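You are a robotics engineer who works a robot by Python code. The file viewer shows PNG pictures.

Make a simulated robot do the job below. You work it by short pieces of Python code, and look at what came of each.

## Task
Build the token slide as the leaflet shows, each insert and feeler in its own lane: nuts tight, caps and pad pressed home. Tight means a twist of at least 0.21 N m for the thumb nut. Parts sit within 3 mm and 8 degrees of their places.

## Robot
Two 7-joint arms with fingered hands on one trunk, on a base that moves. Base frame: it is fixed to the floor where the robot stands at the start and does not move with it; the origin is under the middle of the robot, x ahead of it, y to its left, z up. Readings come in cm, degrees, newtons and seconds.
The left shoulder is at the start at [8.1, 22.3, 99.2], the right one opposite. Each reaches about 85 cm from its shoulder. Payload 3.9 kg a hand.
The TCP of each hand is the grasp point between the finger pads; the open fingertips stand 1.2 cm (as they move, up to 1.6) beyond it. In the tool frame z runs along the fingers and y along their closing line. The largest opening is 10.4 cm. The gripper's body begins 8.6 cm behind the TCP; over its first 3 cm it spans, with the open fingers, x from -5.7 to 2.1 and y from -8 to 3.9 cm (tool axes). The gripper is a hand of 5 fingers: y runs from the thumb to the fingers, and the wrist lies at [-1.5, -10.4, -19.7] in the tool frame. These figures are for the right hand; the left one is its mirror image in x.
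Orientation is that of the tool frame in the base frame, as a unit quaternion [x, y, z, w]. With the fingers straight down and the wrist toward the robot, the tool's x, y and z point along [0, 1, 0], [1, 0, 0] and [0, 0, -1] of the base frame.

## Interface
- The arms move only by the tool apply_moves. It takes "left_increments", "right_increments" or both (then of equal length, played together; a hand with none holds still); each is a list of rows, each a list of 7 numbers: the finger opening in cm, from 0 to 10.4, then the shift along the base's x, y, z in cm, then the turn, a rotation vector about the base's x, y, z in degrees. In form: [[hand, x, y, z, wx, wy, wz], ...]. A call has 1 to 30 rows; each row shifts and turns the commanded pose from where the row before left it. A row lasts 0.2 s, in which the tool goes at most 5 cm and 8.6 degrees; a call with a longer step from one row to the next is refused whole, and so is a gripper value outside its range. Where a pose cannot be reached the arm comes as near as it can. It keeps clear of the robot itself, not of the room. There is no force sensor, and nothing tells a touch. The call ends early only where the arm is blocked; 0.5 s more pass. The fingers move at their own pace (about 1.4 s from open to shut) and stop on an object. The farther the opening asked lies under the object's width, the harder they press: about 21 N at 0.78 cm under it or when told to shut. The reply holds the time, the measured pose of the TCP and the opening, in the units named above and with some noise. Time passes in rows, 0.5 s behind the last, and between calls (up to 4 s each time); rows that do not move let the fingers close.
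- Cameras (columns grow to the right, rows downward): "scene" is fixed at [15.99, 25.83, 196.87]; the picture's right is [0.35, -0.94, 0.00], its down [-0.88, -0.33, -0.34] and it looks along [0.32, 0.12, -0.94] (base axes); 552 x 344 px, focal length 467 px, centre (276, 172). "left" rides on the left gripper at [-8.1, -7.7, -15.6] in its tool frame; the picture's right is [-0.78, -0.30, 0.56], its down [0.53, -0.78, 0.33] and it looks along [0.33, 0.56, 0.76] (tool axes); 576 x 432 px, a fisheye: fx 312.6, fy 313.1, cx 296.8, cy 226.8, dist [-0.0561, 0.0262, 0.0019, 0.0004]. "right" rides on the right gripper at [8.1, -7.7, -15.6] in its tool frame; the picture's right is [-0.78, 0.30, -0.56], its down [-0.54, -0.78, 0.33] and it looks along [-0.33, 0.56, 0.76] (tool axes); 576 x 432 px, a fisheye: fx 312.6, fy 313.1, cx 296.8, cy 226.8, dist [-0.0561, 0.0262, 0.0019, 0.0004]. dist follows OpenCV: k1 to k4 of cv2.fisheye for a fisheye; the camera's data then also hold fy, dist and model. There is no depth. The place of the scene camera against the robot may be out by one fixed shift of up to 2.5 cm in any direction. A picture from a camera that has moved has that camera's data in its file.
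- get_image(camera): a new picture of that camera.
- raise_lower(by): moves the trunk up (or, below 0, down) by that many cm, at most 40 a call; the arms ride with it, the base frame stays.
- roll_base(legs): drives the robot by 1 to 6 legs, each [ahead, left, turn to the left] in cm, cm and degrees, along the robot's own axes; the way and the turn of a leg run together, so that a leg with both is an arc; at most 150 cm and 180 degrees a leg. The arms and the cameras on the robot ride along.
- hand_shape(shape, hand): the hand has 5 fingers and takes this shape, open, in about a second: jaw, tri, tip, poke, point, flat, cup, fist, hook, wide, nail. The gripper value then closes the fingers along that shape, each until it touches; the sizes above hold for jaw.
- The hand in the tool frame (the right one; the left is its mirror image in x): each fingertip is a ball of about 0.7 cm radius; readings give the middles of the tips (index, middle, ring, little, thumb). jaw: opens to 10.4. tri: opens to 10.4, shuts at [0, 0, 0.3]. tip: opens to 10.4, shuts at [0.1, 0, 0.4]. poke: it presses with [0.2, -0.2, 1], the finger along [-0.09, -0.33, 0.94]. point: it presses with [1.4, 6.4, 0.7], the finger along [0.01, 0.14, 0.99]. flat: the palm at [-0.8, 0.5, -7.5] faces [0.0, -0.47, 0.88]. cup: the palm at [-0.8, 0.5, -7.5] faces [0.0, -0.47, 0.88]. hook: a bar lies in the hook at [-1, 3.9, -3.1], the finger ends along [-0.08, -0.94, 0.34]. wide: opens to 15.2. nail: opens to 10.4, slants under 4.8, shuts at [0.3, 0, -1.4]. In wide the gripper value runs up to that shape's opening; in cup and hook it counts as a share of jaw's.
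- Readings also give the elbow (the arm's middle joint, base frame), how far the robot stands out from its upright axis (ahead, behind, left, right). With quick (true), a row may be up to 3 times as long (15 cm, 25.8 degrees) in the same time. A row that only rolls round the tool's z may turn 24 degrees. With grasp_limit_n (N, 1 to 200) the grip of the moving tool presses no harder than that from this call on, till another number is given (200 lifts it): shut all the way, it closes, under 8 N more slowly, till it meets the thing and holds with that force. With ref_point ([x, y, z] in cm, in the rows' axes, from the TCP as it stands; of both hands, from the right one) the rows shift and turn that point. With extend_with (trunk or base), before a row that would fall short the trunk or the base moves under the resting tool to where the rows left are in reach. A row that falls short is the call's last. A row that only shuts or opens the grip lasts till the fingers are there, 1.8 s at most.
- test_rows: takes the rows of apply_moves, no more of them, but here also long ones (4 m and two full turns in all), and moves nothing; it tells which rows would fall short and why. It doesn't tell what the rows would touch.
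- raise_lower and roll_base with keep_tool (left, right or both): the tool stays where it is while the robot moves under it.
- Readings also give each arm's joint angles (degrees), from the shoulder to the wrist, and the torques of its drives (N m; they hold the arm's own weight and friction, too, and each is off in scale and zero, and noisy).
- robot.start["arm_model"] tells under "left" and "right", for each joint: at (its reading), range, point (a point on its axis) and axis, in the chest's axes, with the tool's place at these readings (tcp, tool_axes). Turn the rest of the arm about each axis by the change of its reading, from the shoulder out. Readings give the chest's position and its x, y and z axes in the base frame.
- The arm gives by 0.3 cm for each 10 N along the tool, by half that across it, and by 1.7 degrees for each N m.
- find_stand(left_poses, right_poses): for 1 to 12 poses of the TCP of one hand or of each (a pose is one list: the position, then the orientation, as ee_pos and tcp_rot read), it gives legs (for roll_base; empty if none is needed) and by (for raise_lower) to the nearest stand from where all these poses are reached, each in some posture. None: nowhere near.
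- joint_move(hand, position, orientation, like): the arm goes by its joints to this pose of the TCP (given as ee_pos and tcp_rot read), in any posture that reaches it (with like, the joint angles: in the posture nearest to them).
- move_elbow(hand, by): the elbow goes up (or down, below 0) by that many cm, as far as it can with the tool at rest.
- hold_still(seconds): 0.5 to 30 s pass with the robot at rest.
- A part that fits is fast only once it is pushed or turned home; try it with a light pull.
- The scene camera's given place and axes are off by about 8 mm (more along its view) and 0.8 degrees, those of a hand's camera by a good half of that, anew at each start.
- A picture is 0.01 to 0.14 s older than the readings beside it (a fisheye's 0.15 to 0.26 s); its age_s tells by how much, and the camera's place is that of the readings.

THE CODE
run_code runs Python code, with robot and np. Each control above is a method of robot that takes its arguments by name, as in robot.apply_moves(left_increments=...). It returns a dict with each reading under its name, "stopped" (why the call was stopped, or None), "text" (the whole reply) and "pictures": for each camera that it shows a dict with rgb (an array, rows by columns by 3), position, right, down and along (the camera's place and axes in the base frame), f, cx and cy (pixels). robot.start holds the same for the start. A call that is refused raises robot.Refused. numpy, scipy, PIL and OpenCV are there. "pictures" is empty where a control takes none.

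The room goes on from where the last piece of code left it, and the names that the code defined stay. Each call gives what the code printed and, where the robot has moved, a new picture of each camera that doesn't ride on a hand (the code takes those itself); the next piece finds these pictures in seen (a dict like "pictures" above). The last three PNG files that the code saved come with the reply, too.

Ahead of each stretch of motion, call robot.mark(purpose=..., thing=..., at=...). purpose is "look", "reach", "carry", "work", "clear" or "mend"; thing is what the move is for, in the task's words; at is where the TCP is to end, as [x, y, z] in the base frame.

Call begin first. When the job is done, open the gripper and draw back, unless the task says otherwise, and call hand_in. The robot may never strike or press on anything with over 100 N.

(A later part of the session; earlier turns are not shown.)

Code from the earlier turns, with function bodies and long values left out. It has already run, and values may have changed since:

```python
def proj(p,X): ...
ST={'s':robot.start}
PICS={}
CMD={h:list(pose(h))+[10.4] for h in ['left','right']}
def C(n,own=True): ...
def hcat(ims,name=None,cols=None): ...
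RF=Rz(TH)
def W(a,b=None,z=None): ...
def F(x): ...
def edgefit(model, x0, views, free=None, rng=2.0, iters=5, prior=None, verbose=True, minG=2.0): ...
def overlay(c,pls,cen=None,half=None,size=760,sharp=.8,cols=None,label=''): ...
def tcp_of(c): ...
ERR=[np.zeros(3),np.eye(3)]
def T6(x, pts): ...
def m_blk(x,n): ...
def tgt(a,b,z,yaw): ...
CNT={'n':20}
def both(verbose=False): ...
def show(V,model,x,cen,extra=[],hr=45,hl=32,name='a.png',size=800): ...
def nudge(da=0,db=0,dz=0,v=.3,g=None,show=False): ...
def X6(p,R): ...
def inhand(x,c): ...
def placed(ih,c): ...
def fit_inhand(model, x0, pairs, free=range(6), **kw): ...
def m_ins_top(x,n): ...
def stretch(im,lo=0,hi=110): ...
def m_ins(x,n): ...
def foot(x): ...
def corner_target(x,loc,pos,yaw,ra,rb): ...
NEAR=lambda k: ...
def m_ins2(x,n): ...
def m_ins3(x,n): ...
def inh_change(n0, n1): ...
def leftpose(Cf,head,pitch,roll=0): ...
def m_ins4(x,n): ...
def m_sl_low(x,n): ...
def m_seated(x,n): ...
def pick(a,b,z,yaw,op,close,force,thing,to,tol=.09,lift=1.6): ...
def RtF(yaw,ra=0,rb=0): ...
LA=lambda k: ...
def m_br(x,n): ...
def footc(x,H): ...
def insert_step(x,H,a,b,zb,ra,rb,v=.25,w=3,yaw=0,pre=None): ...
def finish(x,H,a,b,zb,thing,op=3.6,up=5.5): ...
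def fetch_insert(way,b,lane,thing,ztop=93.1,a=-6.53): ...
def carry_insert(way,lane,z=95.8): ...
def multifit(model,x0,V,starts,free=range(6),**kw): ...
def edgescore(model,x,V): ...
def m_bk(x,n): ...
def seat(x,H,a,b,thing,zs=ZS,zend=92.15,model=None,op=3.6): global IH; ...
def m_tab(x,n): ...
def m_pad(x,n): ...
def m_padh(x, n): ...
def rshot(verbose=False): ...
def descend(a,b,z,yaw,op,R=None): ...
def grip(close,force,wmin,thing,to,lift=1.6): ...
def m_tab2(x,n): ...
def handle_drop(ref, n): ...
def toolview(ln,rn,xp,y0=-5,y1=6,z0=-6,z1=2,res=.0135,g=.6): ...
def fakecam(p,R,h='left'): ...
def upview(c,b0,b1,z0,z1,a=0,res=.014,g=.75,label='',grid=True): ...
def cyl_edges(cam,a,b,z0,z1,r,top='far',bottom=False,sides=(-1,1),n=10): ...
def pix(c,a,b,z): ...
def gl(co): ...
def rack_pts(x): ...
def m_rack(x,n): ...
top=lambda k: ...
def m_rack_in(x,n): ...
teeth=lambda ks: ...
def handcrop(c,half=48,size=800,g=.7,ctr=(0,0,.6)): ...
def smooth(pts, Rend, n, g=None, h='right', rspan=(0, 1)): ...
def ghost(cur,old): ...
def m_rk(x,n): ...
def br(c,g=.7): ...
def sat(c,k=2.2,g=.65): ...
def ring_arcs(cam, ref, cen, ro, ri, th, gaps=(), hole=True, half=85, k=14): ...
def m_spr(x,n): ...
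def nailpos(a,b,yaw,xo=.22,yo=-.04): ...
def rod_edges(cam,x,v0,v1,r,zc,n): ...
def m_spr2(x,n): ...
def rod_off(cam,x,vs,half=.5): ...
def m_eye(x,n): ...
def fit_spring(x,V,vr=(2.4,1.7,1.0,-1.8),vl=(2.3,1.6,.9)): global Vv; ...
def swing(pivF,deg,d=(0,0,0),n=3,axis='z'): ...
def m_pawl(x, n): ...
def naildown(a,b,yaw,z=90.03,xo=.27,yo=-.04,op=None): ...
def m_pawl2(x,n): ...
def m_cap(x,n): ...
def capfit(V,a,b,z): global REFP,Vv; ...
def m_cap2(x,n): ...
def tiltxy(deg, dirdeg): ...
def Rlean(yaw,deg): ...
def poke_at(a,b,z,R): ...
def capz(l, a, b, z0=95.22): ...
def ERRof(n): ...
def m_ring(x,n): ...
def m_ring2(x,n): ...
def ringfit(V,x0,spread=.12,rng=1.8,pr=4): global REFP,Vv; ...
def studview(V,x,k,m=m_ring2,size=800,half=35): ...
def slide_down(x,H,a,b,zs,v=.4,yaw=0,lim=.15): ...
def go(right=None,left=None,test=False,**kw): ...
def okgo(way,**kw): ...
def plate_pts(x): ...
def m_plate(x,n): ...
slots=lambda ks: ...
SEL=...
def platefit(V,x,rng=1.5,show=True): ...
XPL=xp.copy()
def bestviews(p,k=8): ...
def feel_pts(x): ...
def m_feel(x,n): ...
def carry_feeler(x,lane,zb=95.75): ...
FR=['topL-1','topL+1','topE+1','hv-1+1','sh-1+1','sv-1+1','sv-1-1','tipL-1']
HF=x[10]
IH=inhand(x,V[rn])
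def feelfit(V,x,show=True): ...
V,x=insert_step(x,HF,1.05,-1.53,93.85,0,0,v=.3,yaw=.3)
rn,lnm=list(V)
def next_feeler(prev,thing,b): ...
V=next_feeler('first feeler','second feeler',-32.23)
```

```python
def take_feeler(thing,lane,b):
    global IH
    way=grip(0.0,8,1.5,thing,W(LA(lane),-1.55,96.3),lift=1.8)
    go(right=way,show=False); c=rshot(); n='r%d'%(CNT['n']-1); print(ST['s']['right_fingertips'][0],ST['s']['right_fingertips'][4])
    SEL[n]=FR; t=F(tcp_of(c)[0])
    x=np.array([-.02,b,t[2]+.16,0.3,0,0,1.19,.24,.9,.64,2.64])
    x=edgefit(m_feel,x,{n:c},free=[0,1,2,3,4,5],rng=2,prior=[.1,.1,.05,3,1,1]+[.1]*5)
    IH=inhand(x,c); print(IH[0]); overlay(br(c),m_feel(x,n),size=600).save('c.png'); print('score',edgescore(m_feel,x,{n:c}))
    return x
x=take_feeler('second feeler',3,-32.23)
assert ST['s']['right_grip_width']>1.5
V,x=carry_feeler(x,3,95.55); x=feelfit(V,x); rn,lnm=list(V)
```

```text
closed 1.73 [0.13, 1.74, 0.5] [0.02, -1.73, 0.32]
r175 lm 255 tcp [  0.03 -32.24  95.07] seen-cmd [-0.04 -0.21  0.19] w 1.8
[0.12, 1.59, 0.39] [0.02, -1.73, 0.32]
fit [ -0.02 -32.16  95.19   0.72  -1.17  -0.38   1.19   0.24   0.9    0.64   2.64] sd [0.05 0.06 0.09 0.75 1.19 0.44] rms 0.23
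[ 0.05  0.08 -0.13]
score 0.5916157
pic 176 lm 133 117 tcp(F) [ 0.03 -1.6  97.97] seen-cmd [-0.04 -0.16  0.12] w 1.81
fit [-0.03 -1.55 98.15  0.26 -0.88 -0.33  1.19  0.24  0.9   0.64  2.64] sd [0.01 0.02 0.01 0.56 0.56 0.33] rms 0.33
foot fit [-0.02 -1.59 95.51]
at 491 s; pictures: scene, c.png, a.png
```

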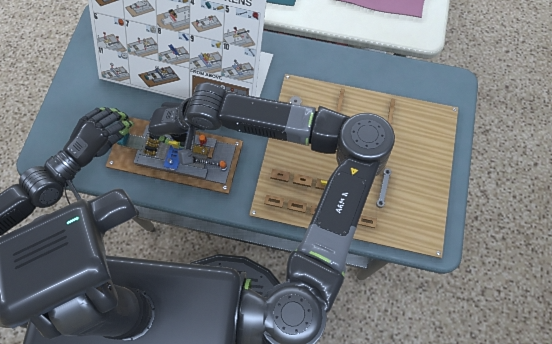

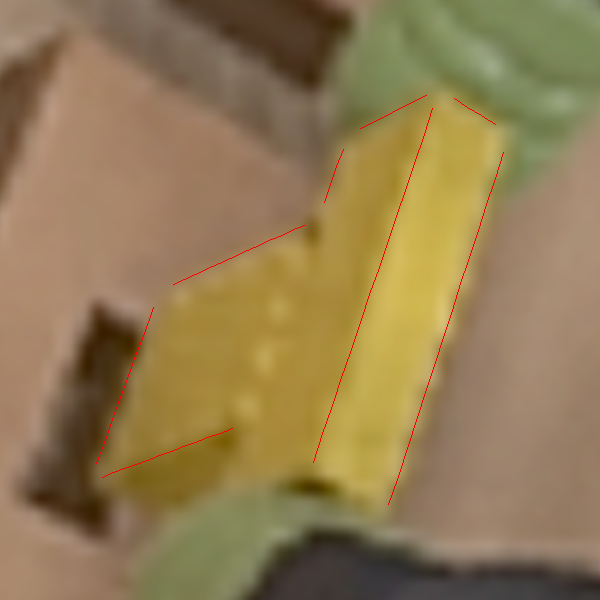

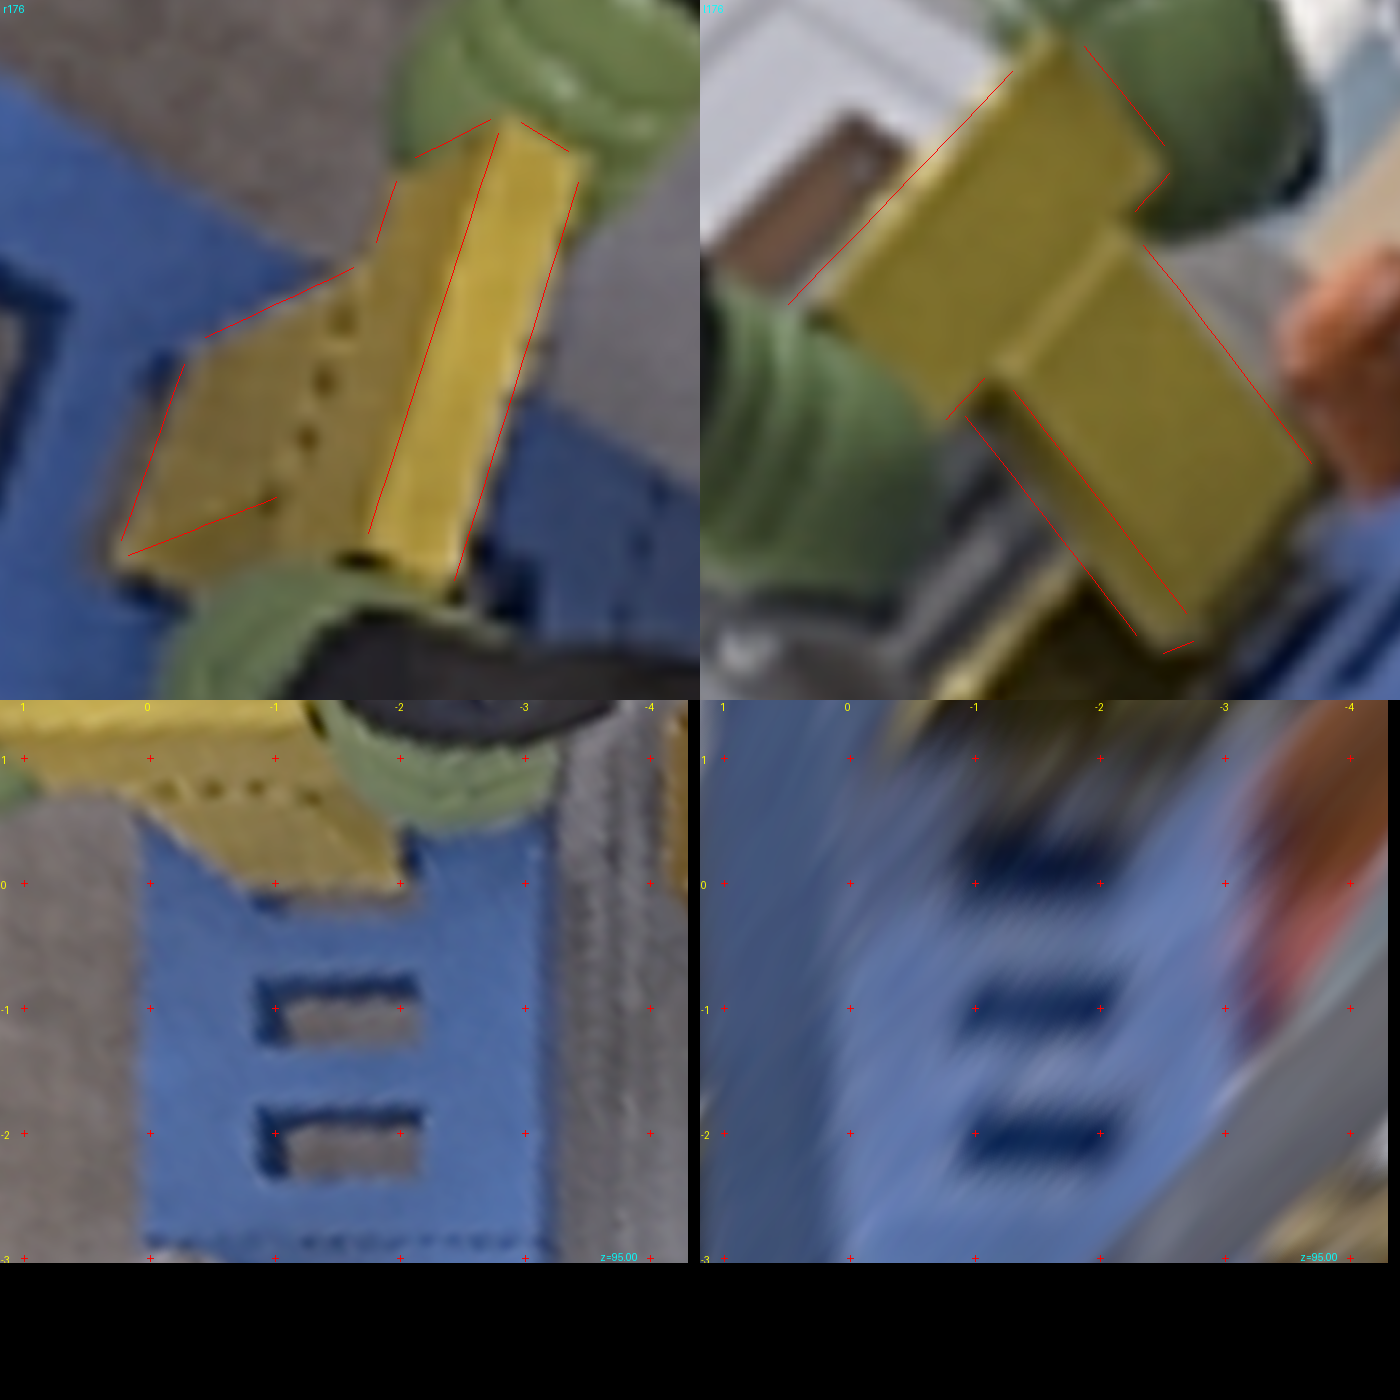

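```python
SEL[rn]=slots([4,5])+['hole-1','end-1']
q=edgefit(m_plate,XPL,{rn:V[rn]},free=[0,1,3],rng=1.3,prior=[.5,.5,.5,.5,10,10]+[1]*6)
sc=F(T6(q,[0,0,0])); print(sc)
IH=inhand(x,V[rn])
V,x=insert_step(x,HF,sc[0],sc[1],94.7,0,0,v=.17,yaw=q[3],pre=.5)
xb=feelfit(V,x); print(ST['s']['right_fingertips'][0],ST['s']['right_fingertips'][4])
```

```text
fit [ 0.02 -1.48 95.    0.45 -0.12 -0.1   5.08  1.59  0.47  0.48  0.66  0.29] sd [0.01 0.02 0.37] rms 0.38
[ 0.02 -1.48 95.  ]
pic 177 lm 128 107 tcp(F) [ 0.11 -1.56 97.13] seen-cmd [-0.01 -0.18  0.09] w 1.57
foot [ 0.04 -1.5  94.67] angles [0.48 0.06 0.15]
fit [ 0.08 -1.44 97.31  2.94 -1.06 -0.27  1.19  0.24  0.9   0.64  2.64] sd [0.01 0.02 0.01 0.66 0.68 0.39] rms 0.34
foot fit [ 0.1  -1.49 94.67]
[0.02, 1.7, 0.54] [-0.1, -1.71, 0.36]
at 493 s; pictures: scene, a.png
```

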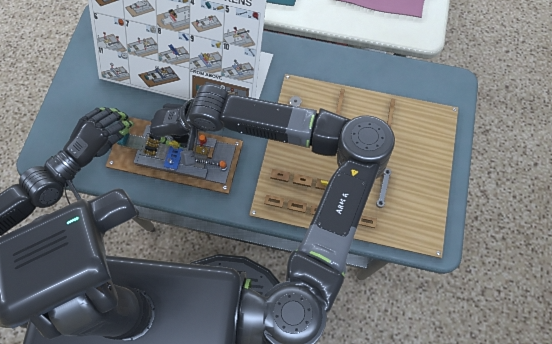

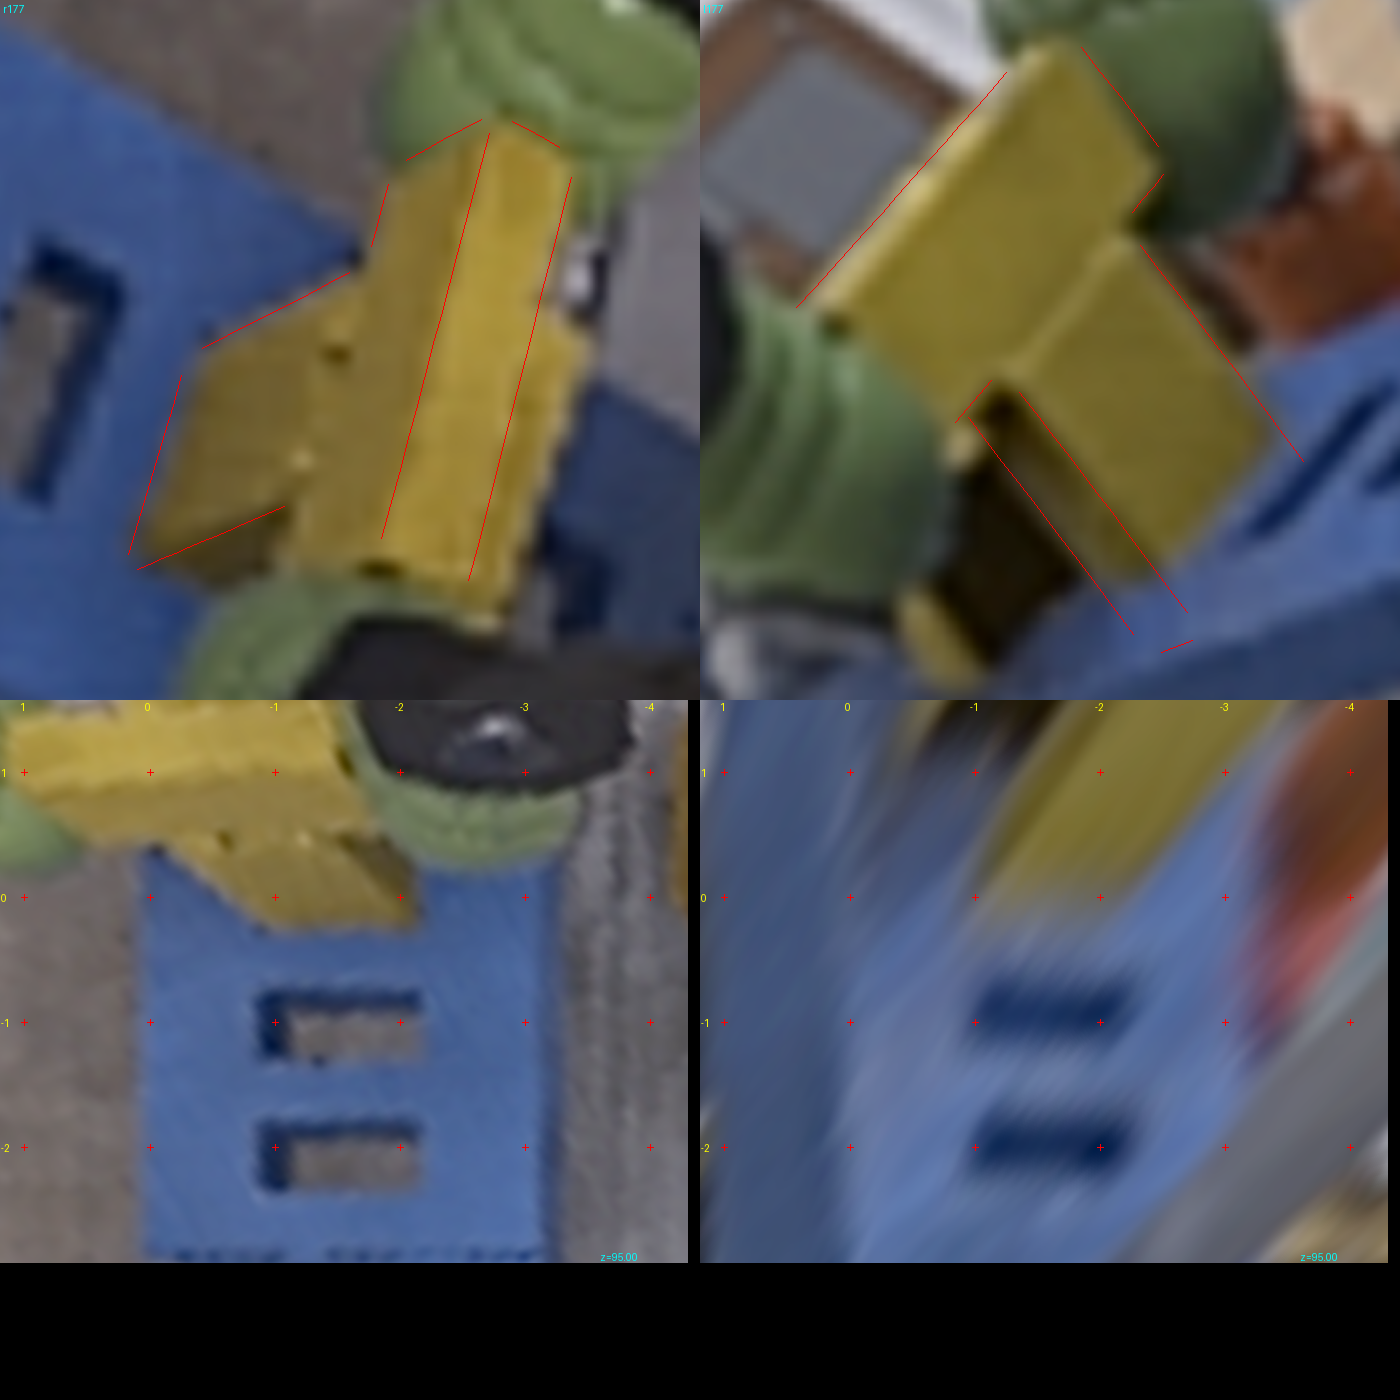

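```python
V,x=insert_step(x,HF,sc[0],sc[1]-.02,93.88,0,0,v=.3,yaw=q[3]); rn,lnm=list(V)
hcat([handcrop(V[rn]),overlay(br(V[lnm],.85),[T6(x,e) for e in feel_pts(x).values()][:2],half=40,size=800,cen=W(1,-1.5,96.3))],'b.png')
lag=(RF.T@ERR[0])[2]
x_=feelfit(V,x,False)
assert lag<.24 and abs(x_[2]-x[2])<.2
V=next_feeler('second feeler','third feeler',-37.73)
```

```text
pic 178 lm 123 114 tcp(F) [ 0.06 -1.56 96.37] seen-cmd [-0.04 -0.19  0.12] w 1.67
foot [-0.01 -1.51 93.91] angles [0.5  0.06 0.16]
fit [-0.   -1.41 96.56  1.66 -1.72  0.22  1.19  0.24  0.9   0.64  2.64] sd [0.01 0.02 0.01 0.72 0.9  0.45] rms 0.30
foot fit [-0.01 -1.49 93.92]
pic 179 lm 258 164 tcp(F) [  0.06 -37.69  93.22] seen-cmd [-0.01 -0.16  0.14] w 3.45
[0.02, 2.4, 0.36] [0.02, -2.43, 0.27]
at 501 s; pictures: scene, b.png, a.png
```

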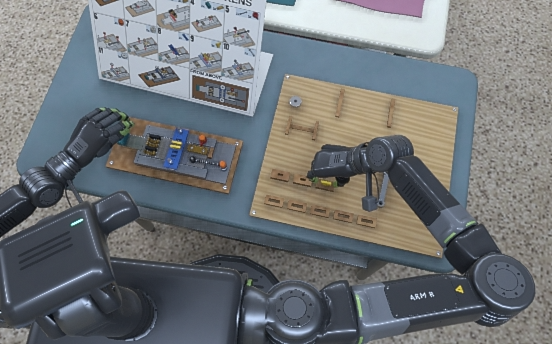

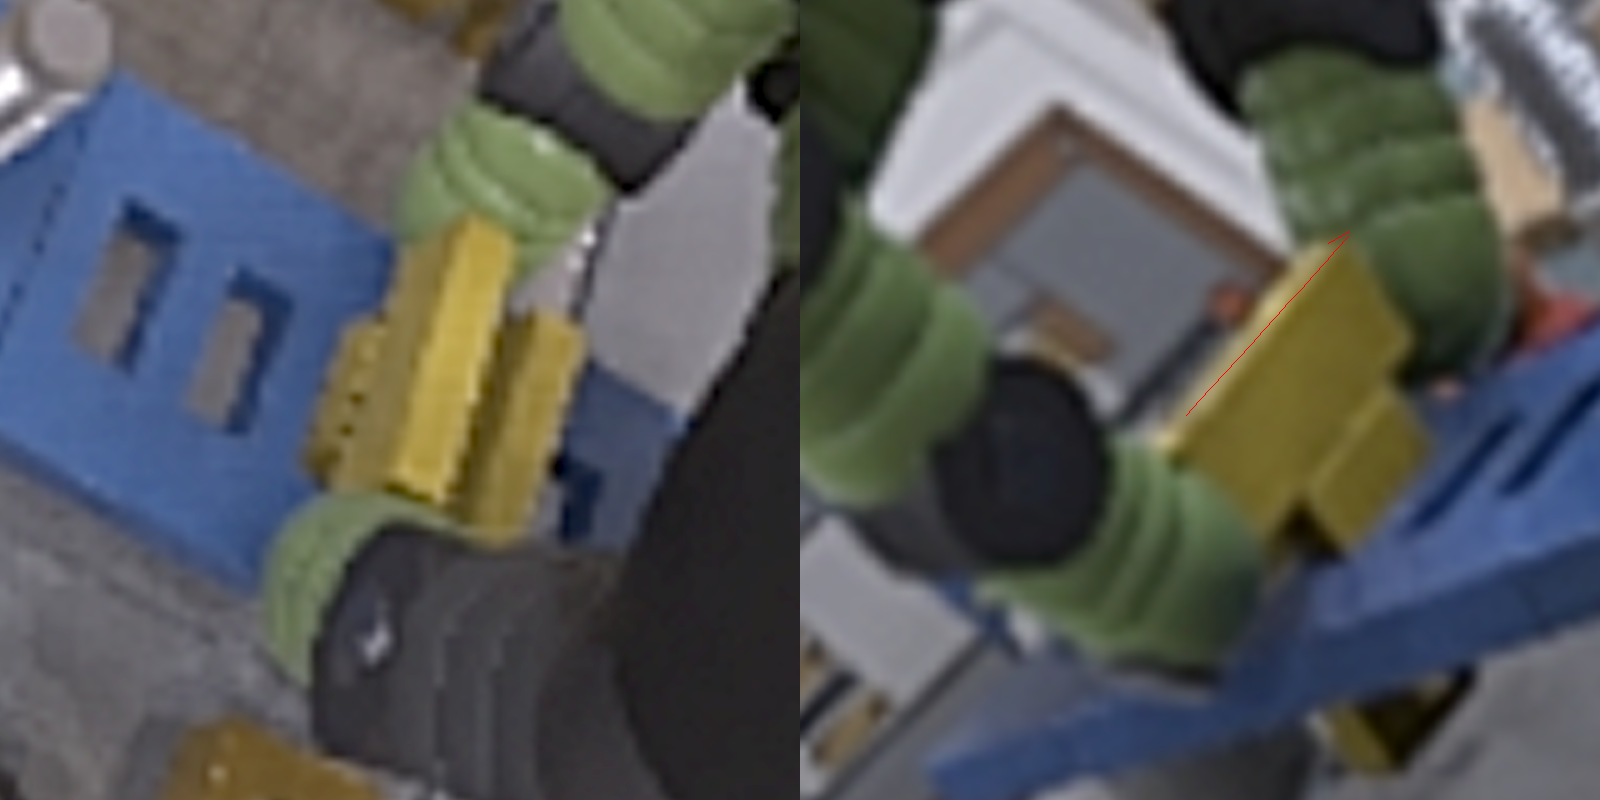

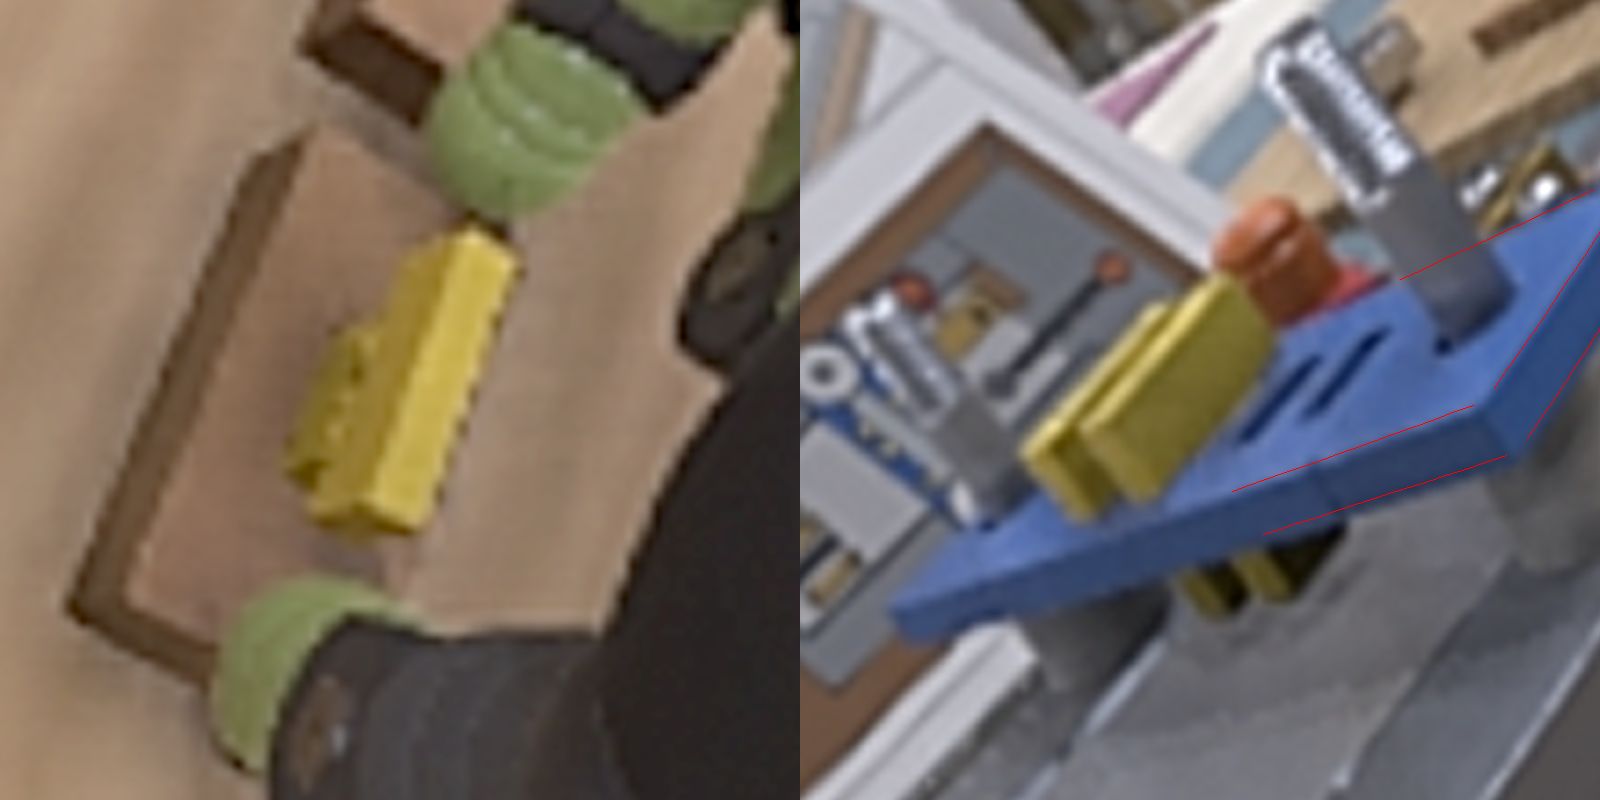

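```python
x=take_feeler('third feeler',5,-37.73)
assert ST['s']['right_grip_width']>1.5
V,x=carry_feeler(x,5,95.55); rn,lnm=list(V)
hcat([handcrop(V[rn]),overlay(br(V[lnm],.85),[T6(x,e) for e in feel_pts(x).values()][:2],half=40,size=800,cen=W(-2,-1.5,96.3))],'b.png')
xb=feelfit(V,x)
```

```text
closed 2.11 [0.04, 1.69, 0.36] [0.03, -1.76, 0.34]
r180 lm 268 tcp [  0.02 -37.71  95.07] seen-cmd [-0.05 -0.18  0.19] w 2.05
[0.03, 1.57, 0.43] [0.03, -1.76, 0.34]
fit [ -0.06 -37.57  95.22   0.1   -3.98  -0.38   1.19   0.24   0.9    0.64   2.64] sd [0.04 0.05 0.08 0.74 1.35 0.4 ] rms 0.28
[ 0.08  0.14 -0.16]
score 0.5978667
pic 181 lm 117 129 tcp(F) [-1.97 -1.65 97.91] seen-cmd [ 0.03 -0.16  0.1 ] w 2.03
fit [-2.03 -1.59 98.06  0.95  0.6   0.44  1.19  0.24  0.9   0.64  2.64] sd [0.01 0.02 0.01 0.6  0.67 0.39] rms 0.39
foot fit [-2.05 -1.57 95.42]
at 509 s; pictures: scene, c.png, b.png, a.png
```

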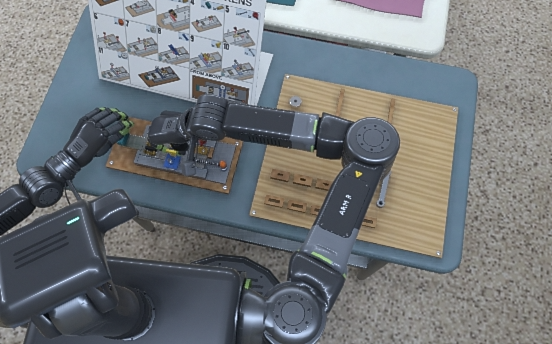

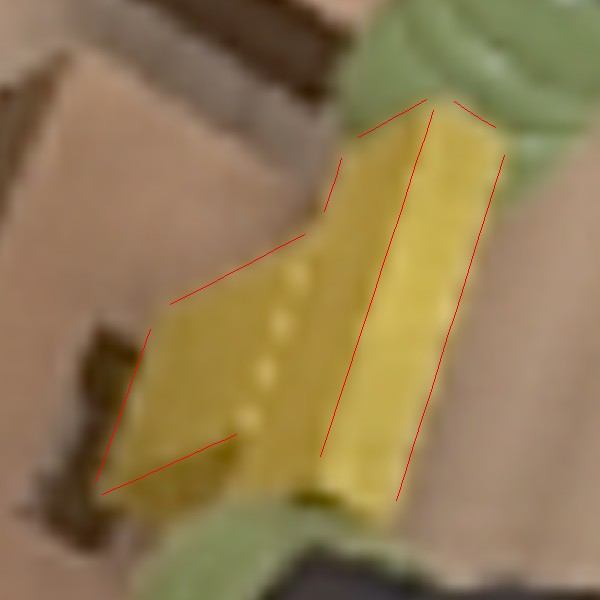

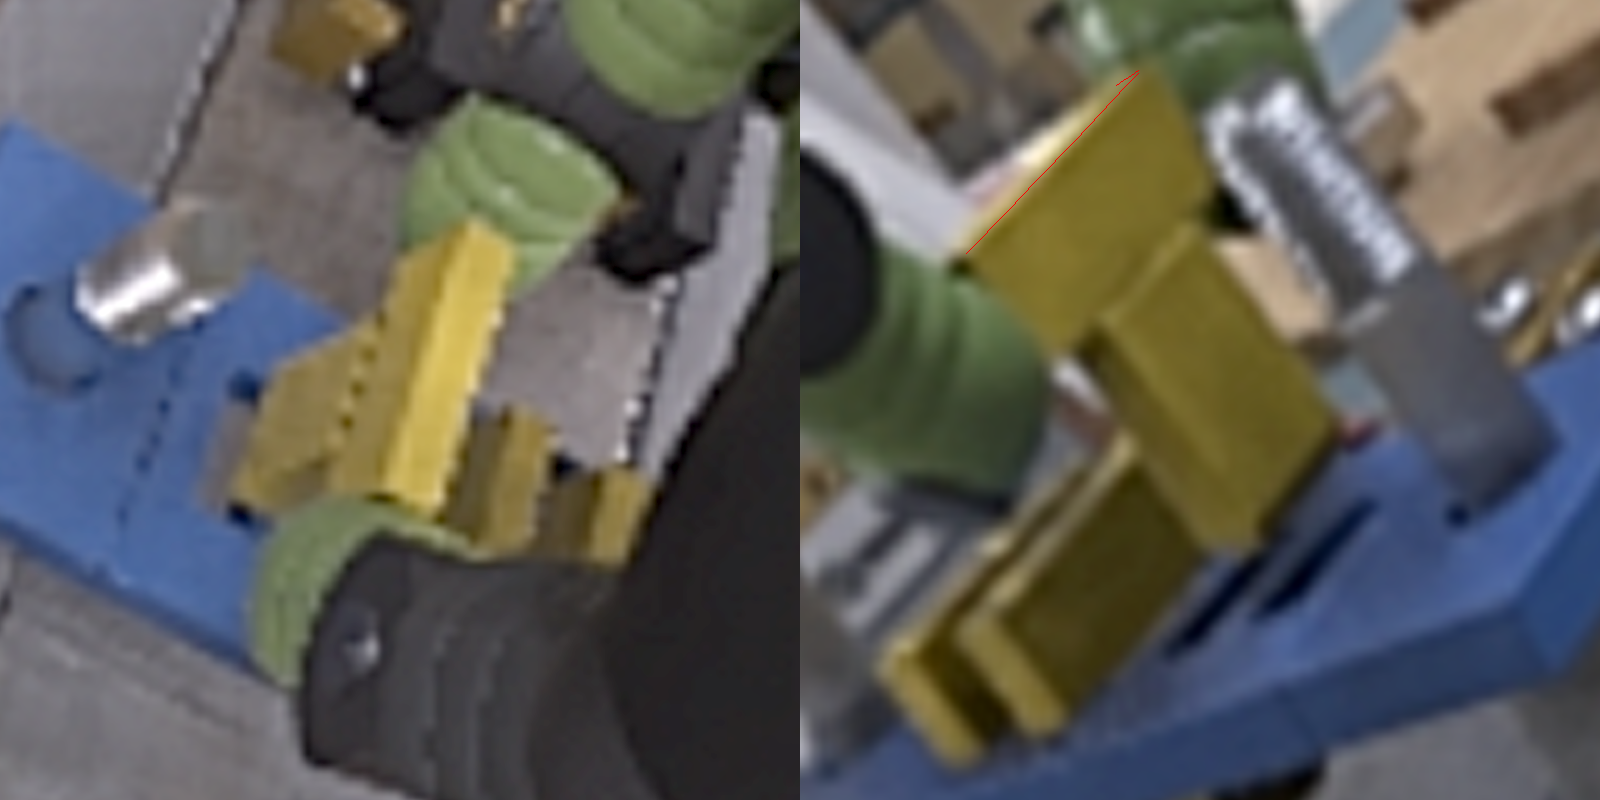

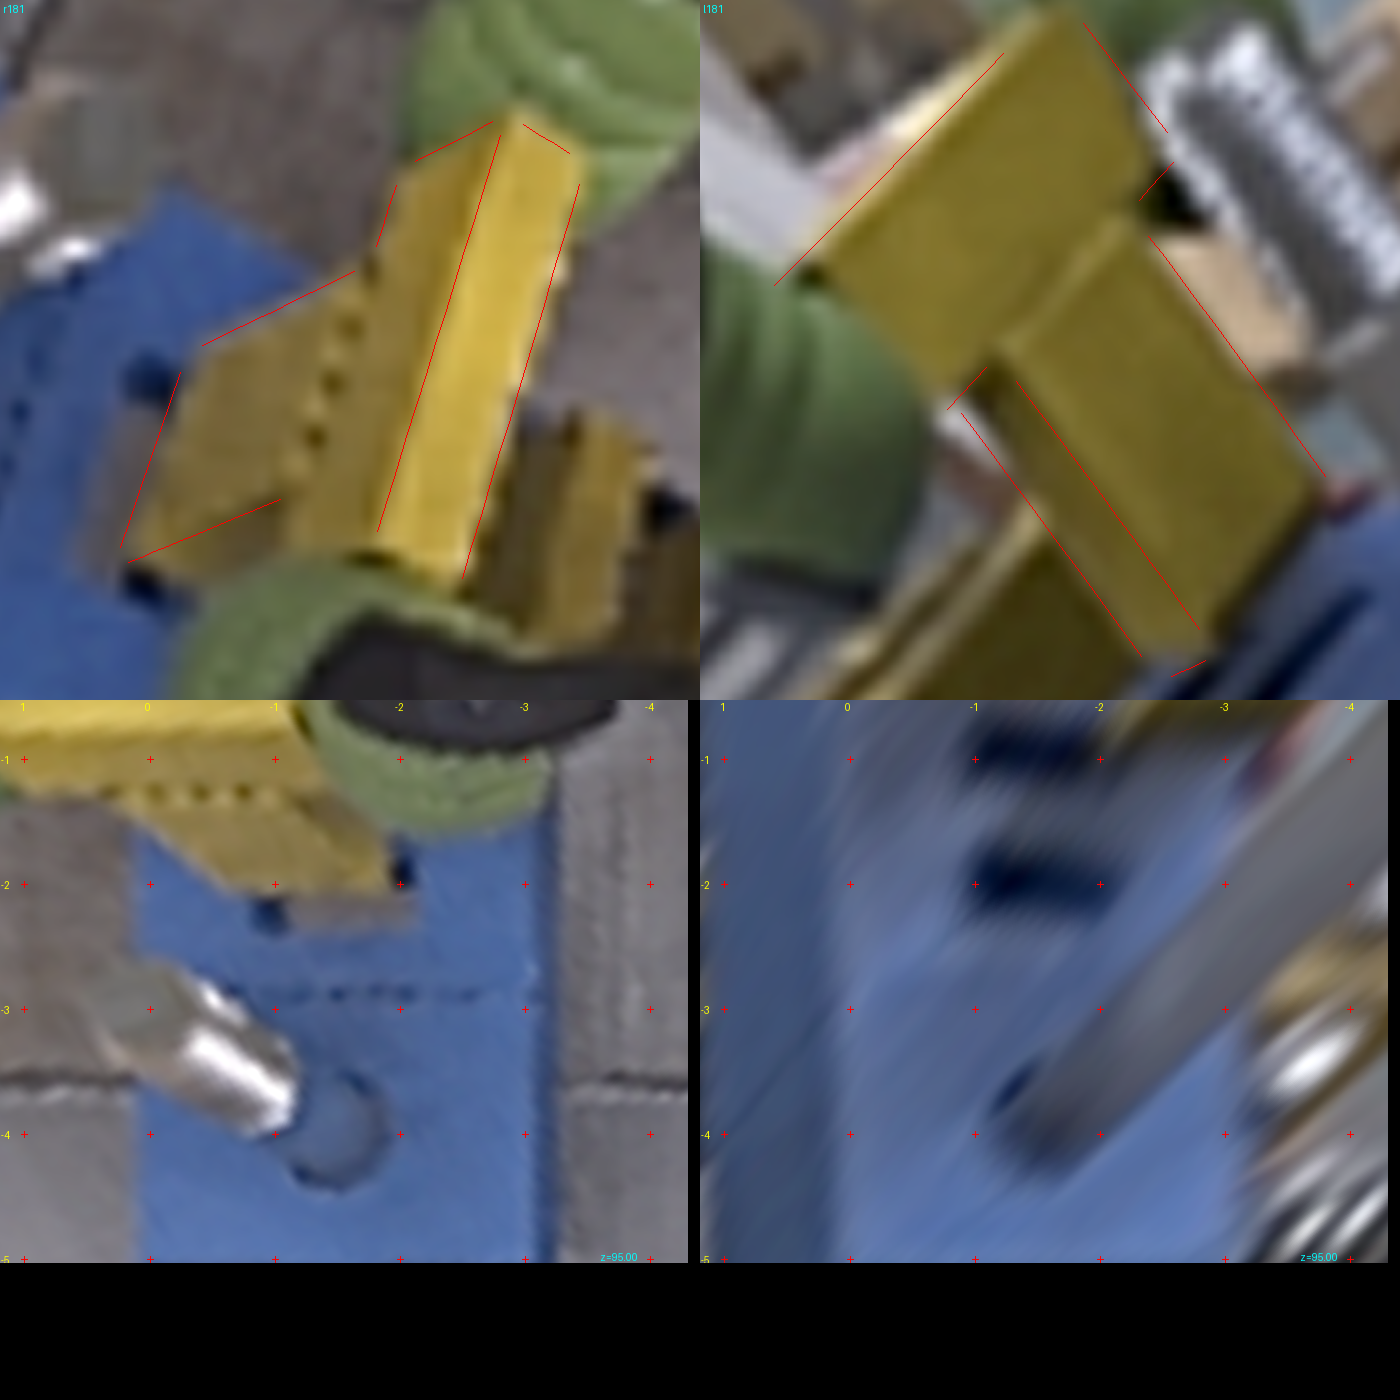

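```python
xs=xb.copy(); xs[2]+=.1; xs[1]+=.03
xb=feelfit(V,xs)
SEL[rn]=['s5-1','end-1',('side+1',slice(0,10)),('side-1',slice(0,12))]
q=edgefit(m_plate,XPL,{rn:V[rn]},free=[0,1,3],rng=1.3,prior=[.5,.5,.5,.5,10,10]+[1]*6)
sc=F(T6(q,[-2.1,0,0])); print(sc)
```

```text
fit [-2.05 -1.54 98.1   0.37 -1.14 -0.25  1.19  0.24  0.9   0.64  2.64] sd [0.01 0.02 0.01 0.6  0.63 0.35] rms 0.39
foot fit [-2.04 -1.6  95.46]
fit [ 0.02 -1.46 95.    0.27 -0.12 -0.1   5.08  1.59  0.47  0.48  0.66  0.29] sd [0.01 0.04 0.5 ] rms 0.20
[-2.08 -1.47 94.99]
at 509 s; pictures: a.png
```

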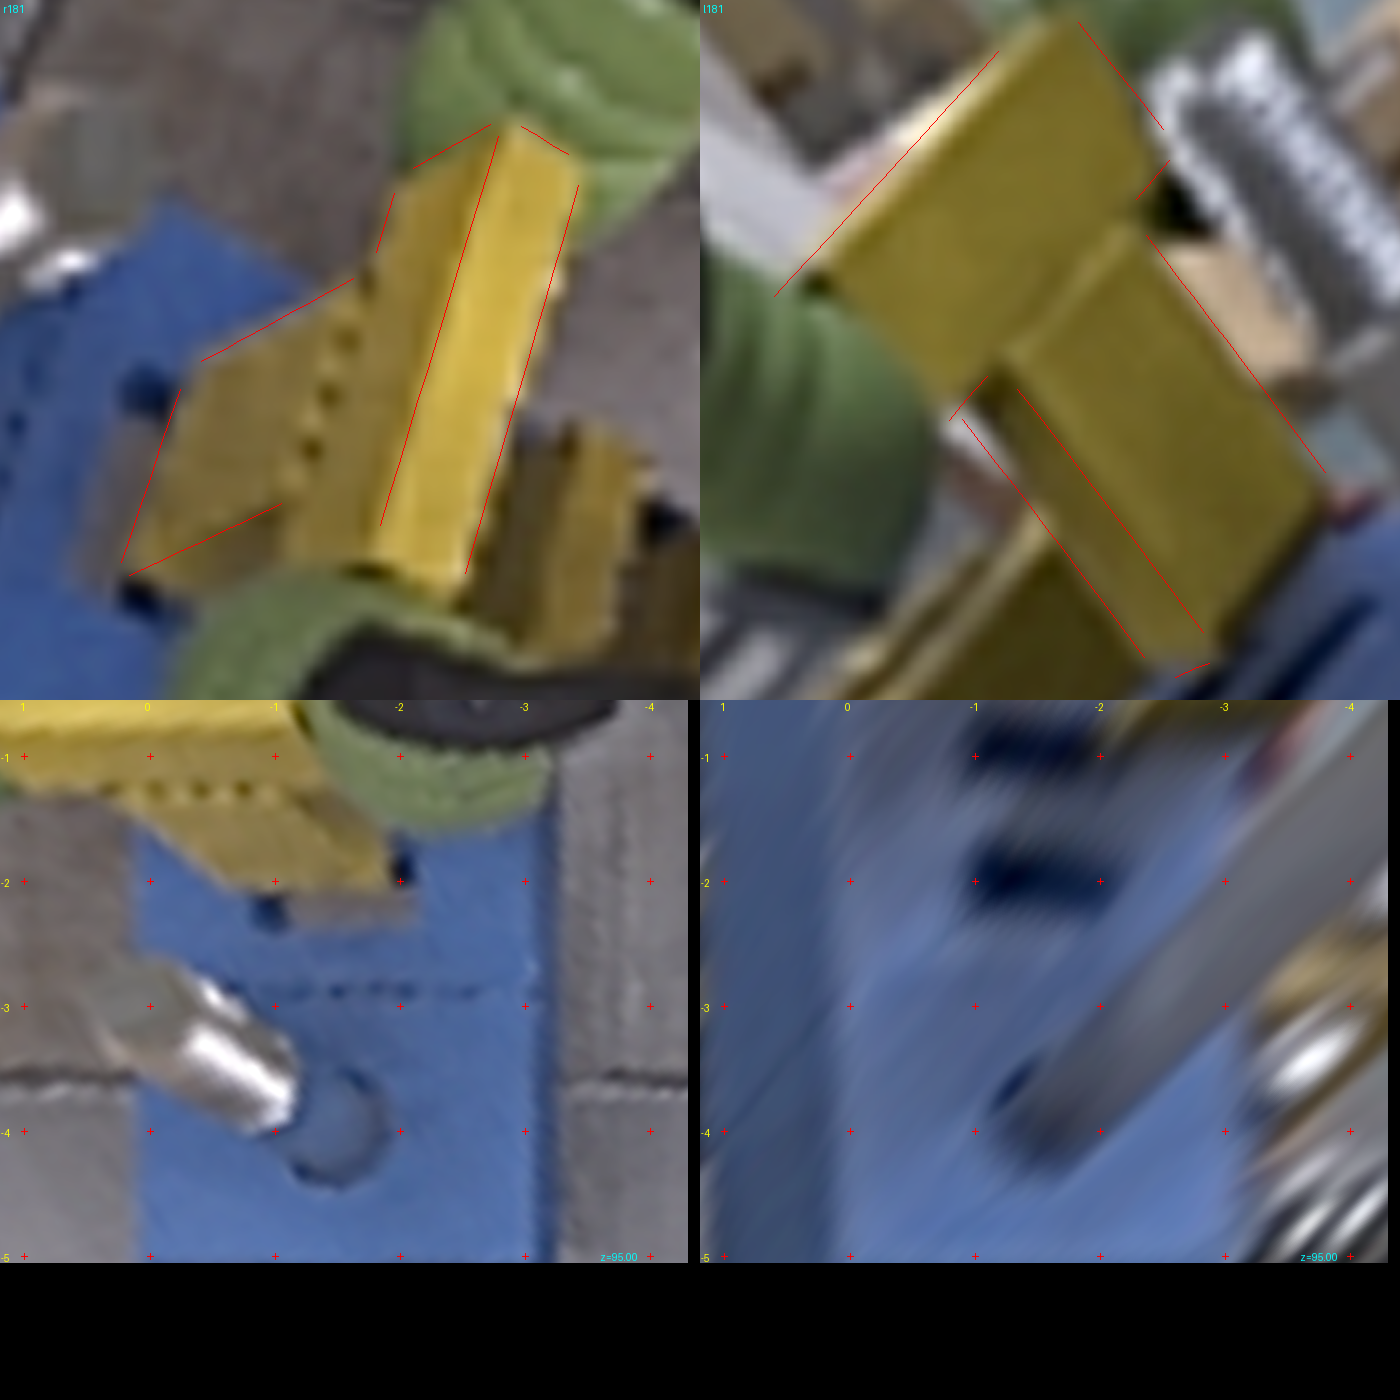

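```python
x=xb.copy(); x[1]+=.04; x[2]+=.03; x[4]=-0.8; IH=inhand(x,V[rn]); print(footc(x,HF))
V,x=insert_step(x,HF,sc[0],sc[1],94.72,0,0,v=.17,yaw=q[3],pre=.5)
xb=feelfit(V,x); print(ST['s']['right_fingertips'][0],ST['s']['right_fingertips'][4])
```

```text
[-2.04 -1.54 95.49]
pic 182 lm 118 127 tcp(F) [-2.   -1.64 97.08] seen-cmd [ 0.03 -0.19  0.03] w 2.03
foot [-2.07 -1.51 94.65] angles [ 0.35 -0.21 -0.08]
fit [-2.04 -1.56 97.21  0.84  0.41  0.46  1.19  0.24  0.9   0.64  2.64] sd [0.01 0.03 0.01 0.68 0.81 0.46] rms 0.41
foot fit [-2.06 -1.54 94.57]
[0.03, 1.57, 0.43] [0.03, -1.76, 0.34]
at 511 s; pictures: scene, a.png
```

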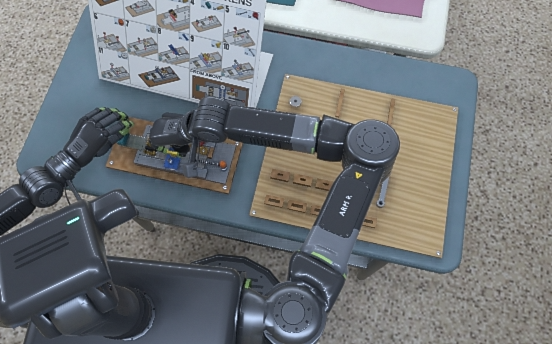

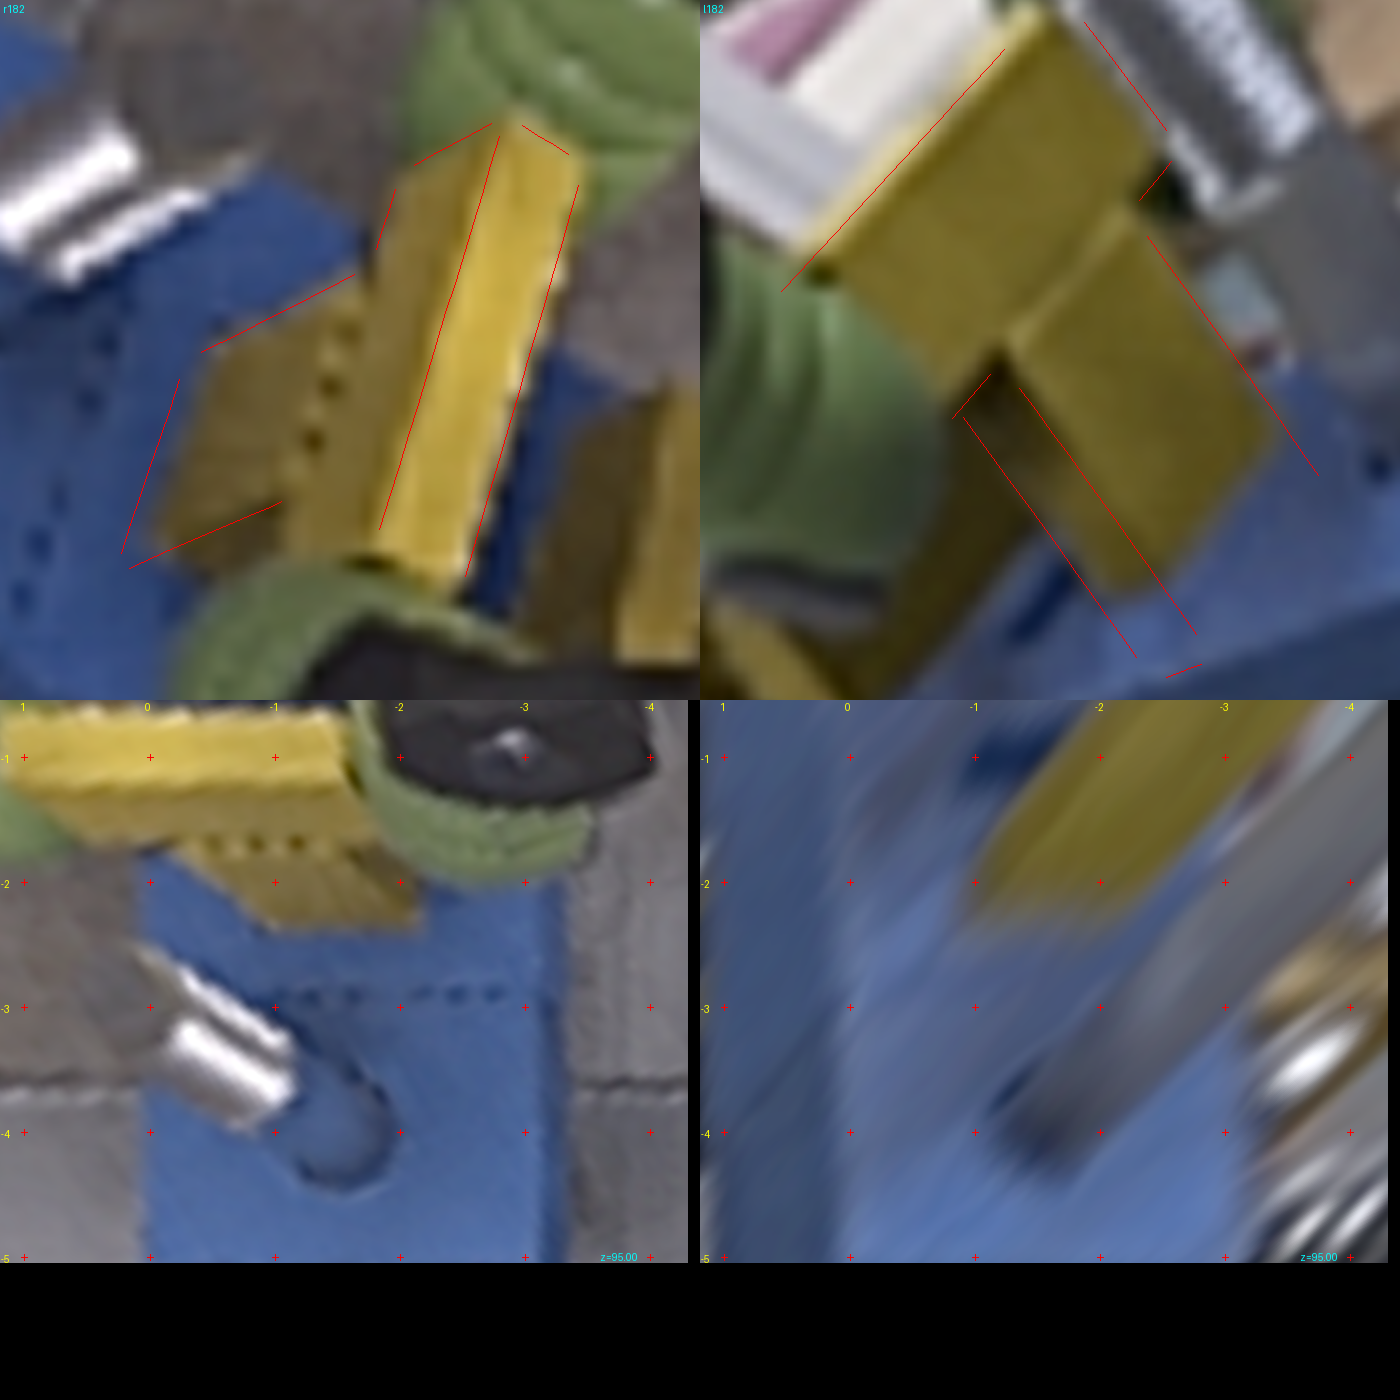

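```python
V,x=insert_step(x,HF,sc[0],sc[1]-.03,93.88,0,0,v=.3,yaw=q[3]); rn,lnm=list(V)
hcat([handcrop(V[rn]),overlay(br(V[lnm],.85),[T6(x,e) for e in feel_pts(x).values()][:2],half=40,size=800,cen=W(-2,-1.5,96.3))],'b.png')
def nearviews(p,k=20):
    L=[]
    for n in PICS:
        try: c=C(n)
        except Exception: continue
        uv=proj(c,p[None])[0]; d=p-np.array(c['position'])
        if 10<uv[0]<566 and 10<uv[1]<420 and d@np.array(c['along'])>0: L.append((float(round(np.linalg.norm(d),1)),n,np.round(F(c['position']),0).tolist(),np.round(uv).tolist()))
    return sorted(L,key=lambda l:l[0])[:k]
for l in nearviews(W(2.3,-51.2,91.5),32): print(l)
```

```text
pic 183 lm 109 123 tcp(F) [-2.03 -1.66 96.35] seen-cmd [ 0.   -0.21  0.08] w 1.95
foot [-2.11 -1.5  93.92] angles [0.36 0.22 0.02]
(15.3, 'r97', [5.0, -55.0, 106.0], [11.0, 312.0])
(15.5, 'r96', [5.0, -55.0, 106.0], [12.0, 311.0])
(16.7, 'r98', [5.0, -55.0, 108.0], [22.0, 313.0])
(17.6, 'r95', [5.0, -55.0, 108.0], [29.0, 321.0])
(19.0, 'r82', [3.0, -45.0, 110.0], [53.0, 416.0])
(19.0, 'r83', [3.0, -45.0, 110.0], [53.0, 416.0])
(20.7, 'r79', [3.0, -46.0, 111.0], [57.0, 401.0])
(20.7, 'r80', [3.0, -46.0, 111.0], [57.0, 401.0])
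(20.7, 'r160', [-5.0, -64.0, 106.0], [281.0, 161.0])
(21.9, 'r161', [-5.0, -64.0, 107.0], [271.0, 169.0])
(22.5, 'r159', [-4.0, -64.0, 108.0], [263.0, 175.0])
(24.0, 'r107', [3.0, -32.0, 106.0], [402.0, 351.0])
(24.8, 'r108', [3.0, -32.0, 107.0], [388.0, 352.0])
(24.9, 'r48', [-14.0, -57.0, 109.0], [360.0, 362.0])
(25.3, 'r106', [3.0, -32.0, 108.0], [379.0, 352.0])
(27.4, 'r18', [-14.0, -51.0, 113.0], [307.0, 419.0])
(27.4, 'r47', [-14.0, -57.0, 113.0], [329.0, 364.0])
(27.7, 'r151', [-19.0, -58.0, 108.0], [346.0, 176.0])
(29.3, 'r150', [-19.0, -58.0, 111.0], [327.0, 192.0])
(34.1, 'r152', [-17.0, -38.0, 116.0], [348.0, 398.0])
(35.4, 'r4b', [-7.0, -36.0, 122.0], [277.0, 331.0])
(35.6, 'r4', [-7.0, -35.0, 122.0], [281.0, 333.0])
(47.3, 'r0', [-19.0, -55.0, 134.0], [141.0, 192.0])
(53.0, 'r103', [-8.0, -3.0, 110.0], [513.0, 360.0])
(53.1, 'l0', [-19.0, -30.0, 135.0], [494.0, 140.0])
(53.5, 'r104', [-9.0, -2.0, 110.0], [505.0, 360.0])
(53.9, 'r102', [-8.0, -2.0, 110.0], [501.0, 360.0])
(54.0, 'r3', [-6.0, -7.0, 122.0], [416.0, 392.0])
(54.0, 'r101', [-8.0, -2.0, 110.0], [501.0, 354.0])
(54.1, 'r2', [-6.0, -7.0, 122.0], [415.0, 393.0])
(54.1, 'r105', [-8.0, -3.0, 115.0], [475.0, 363.0])
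(54.2, 'r100', [-8.0, -2.0, 111.0], [495.0, 355.0])
at 512 s; pictures: scene, b.png
```

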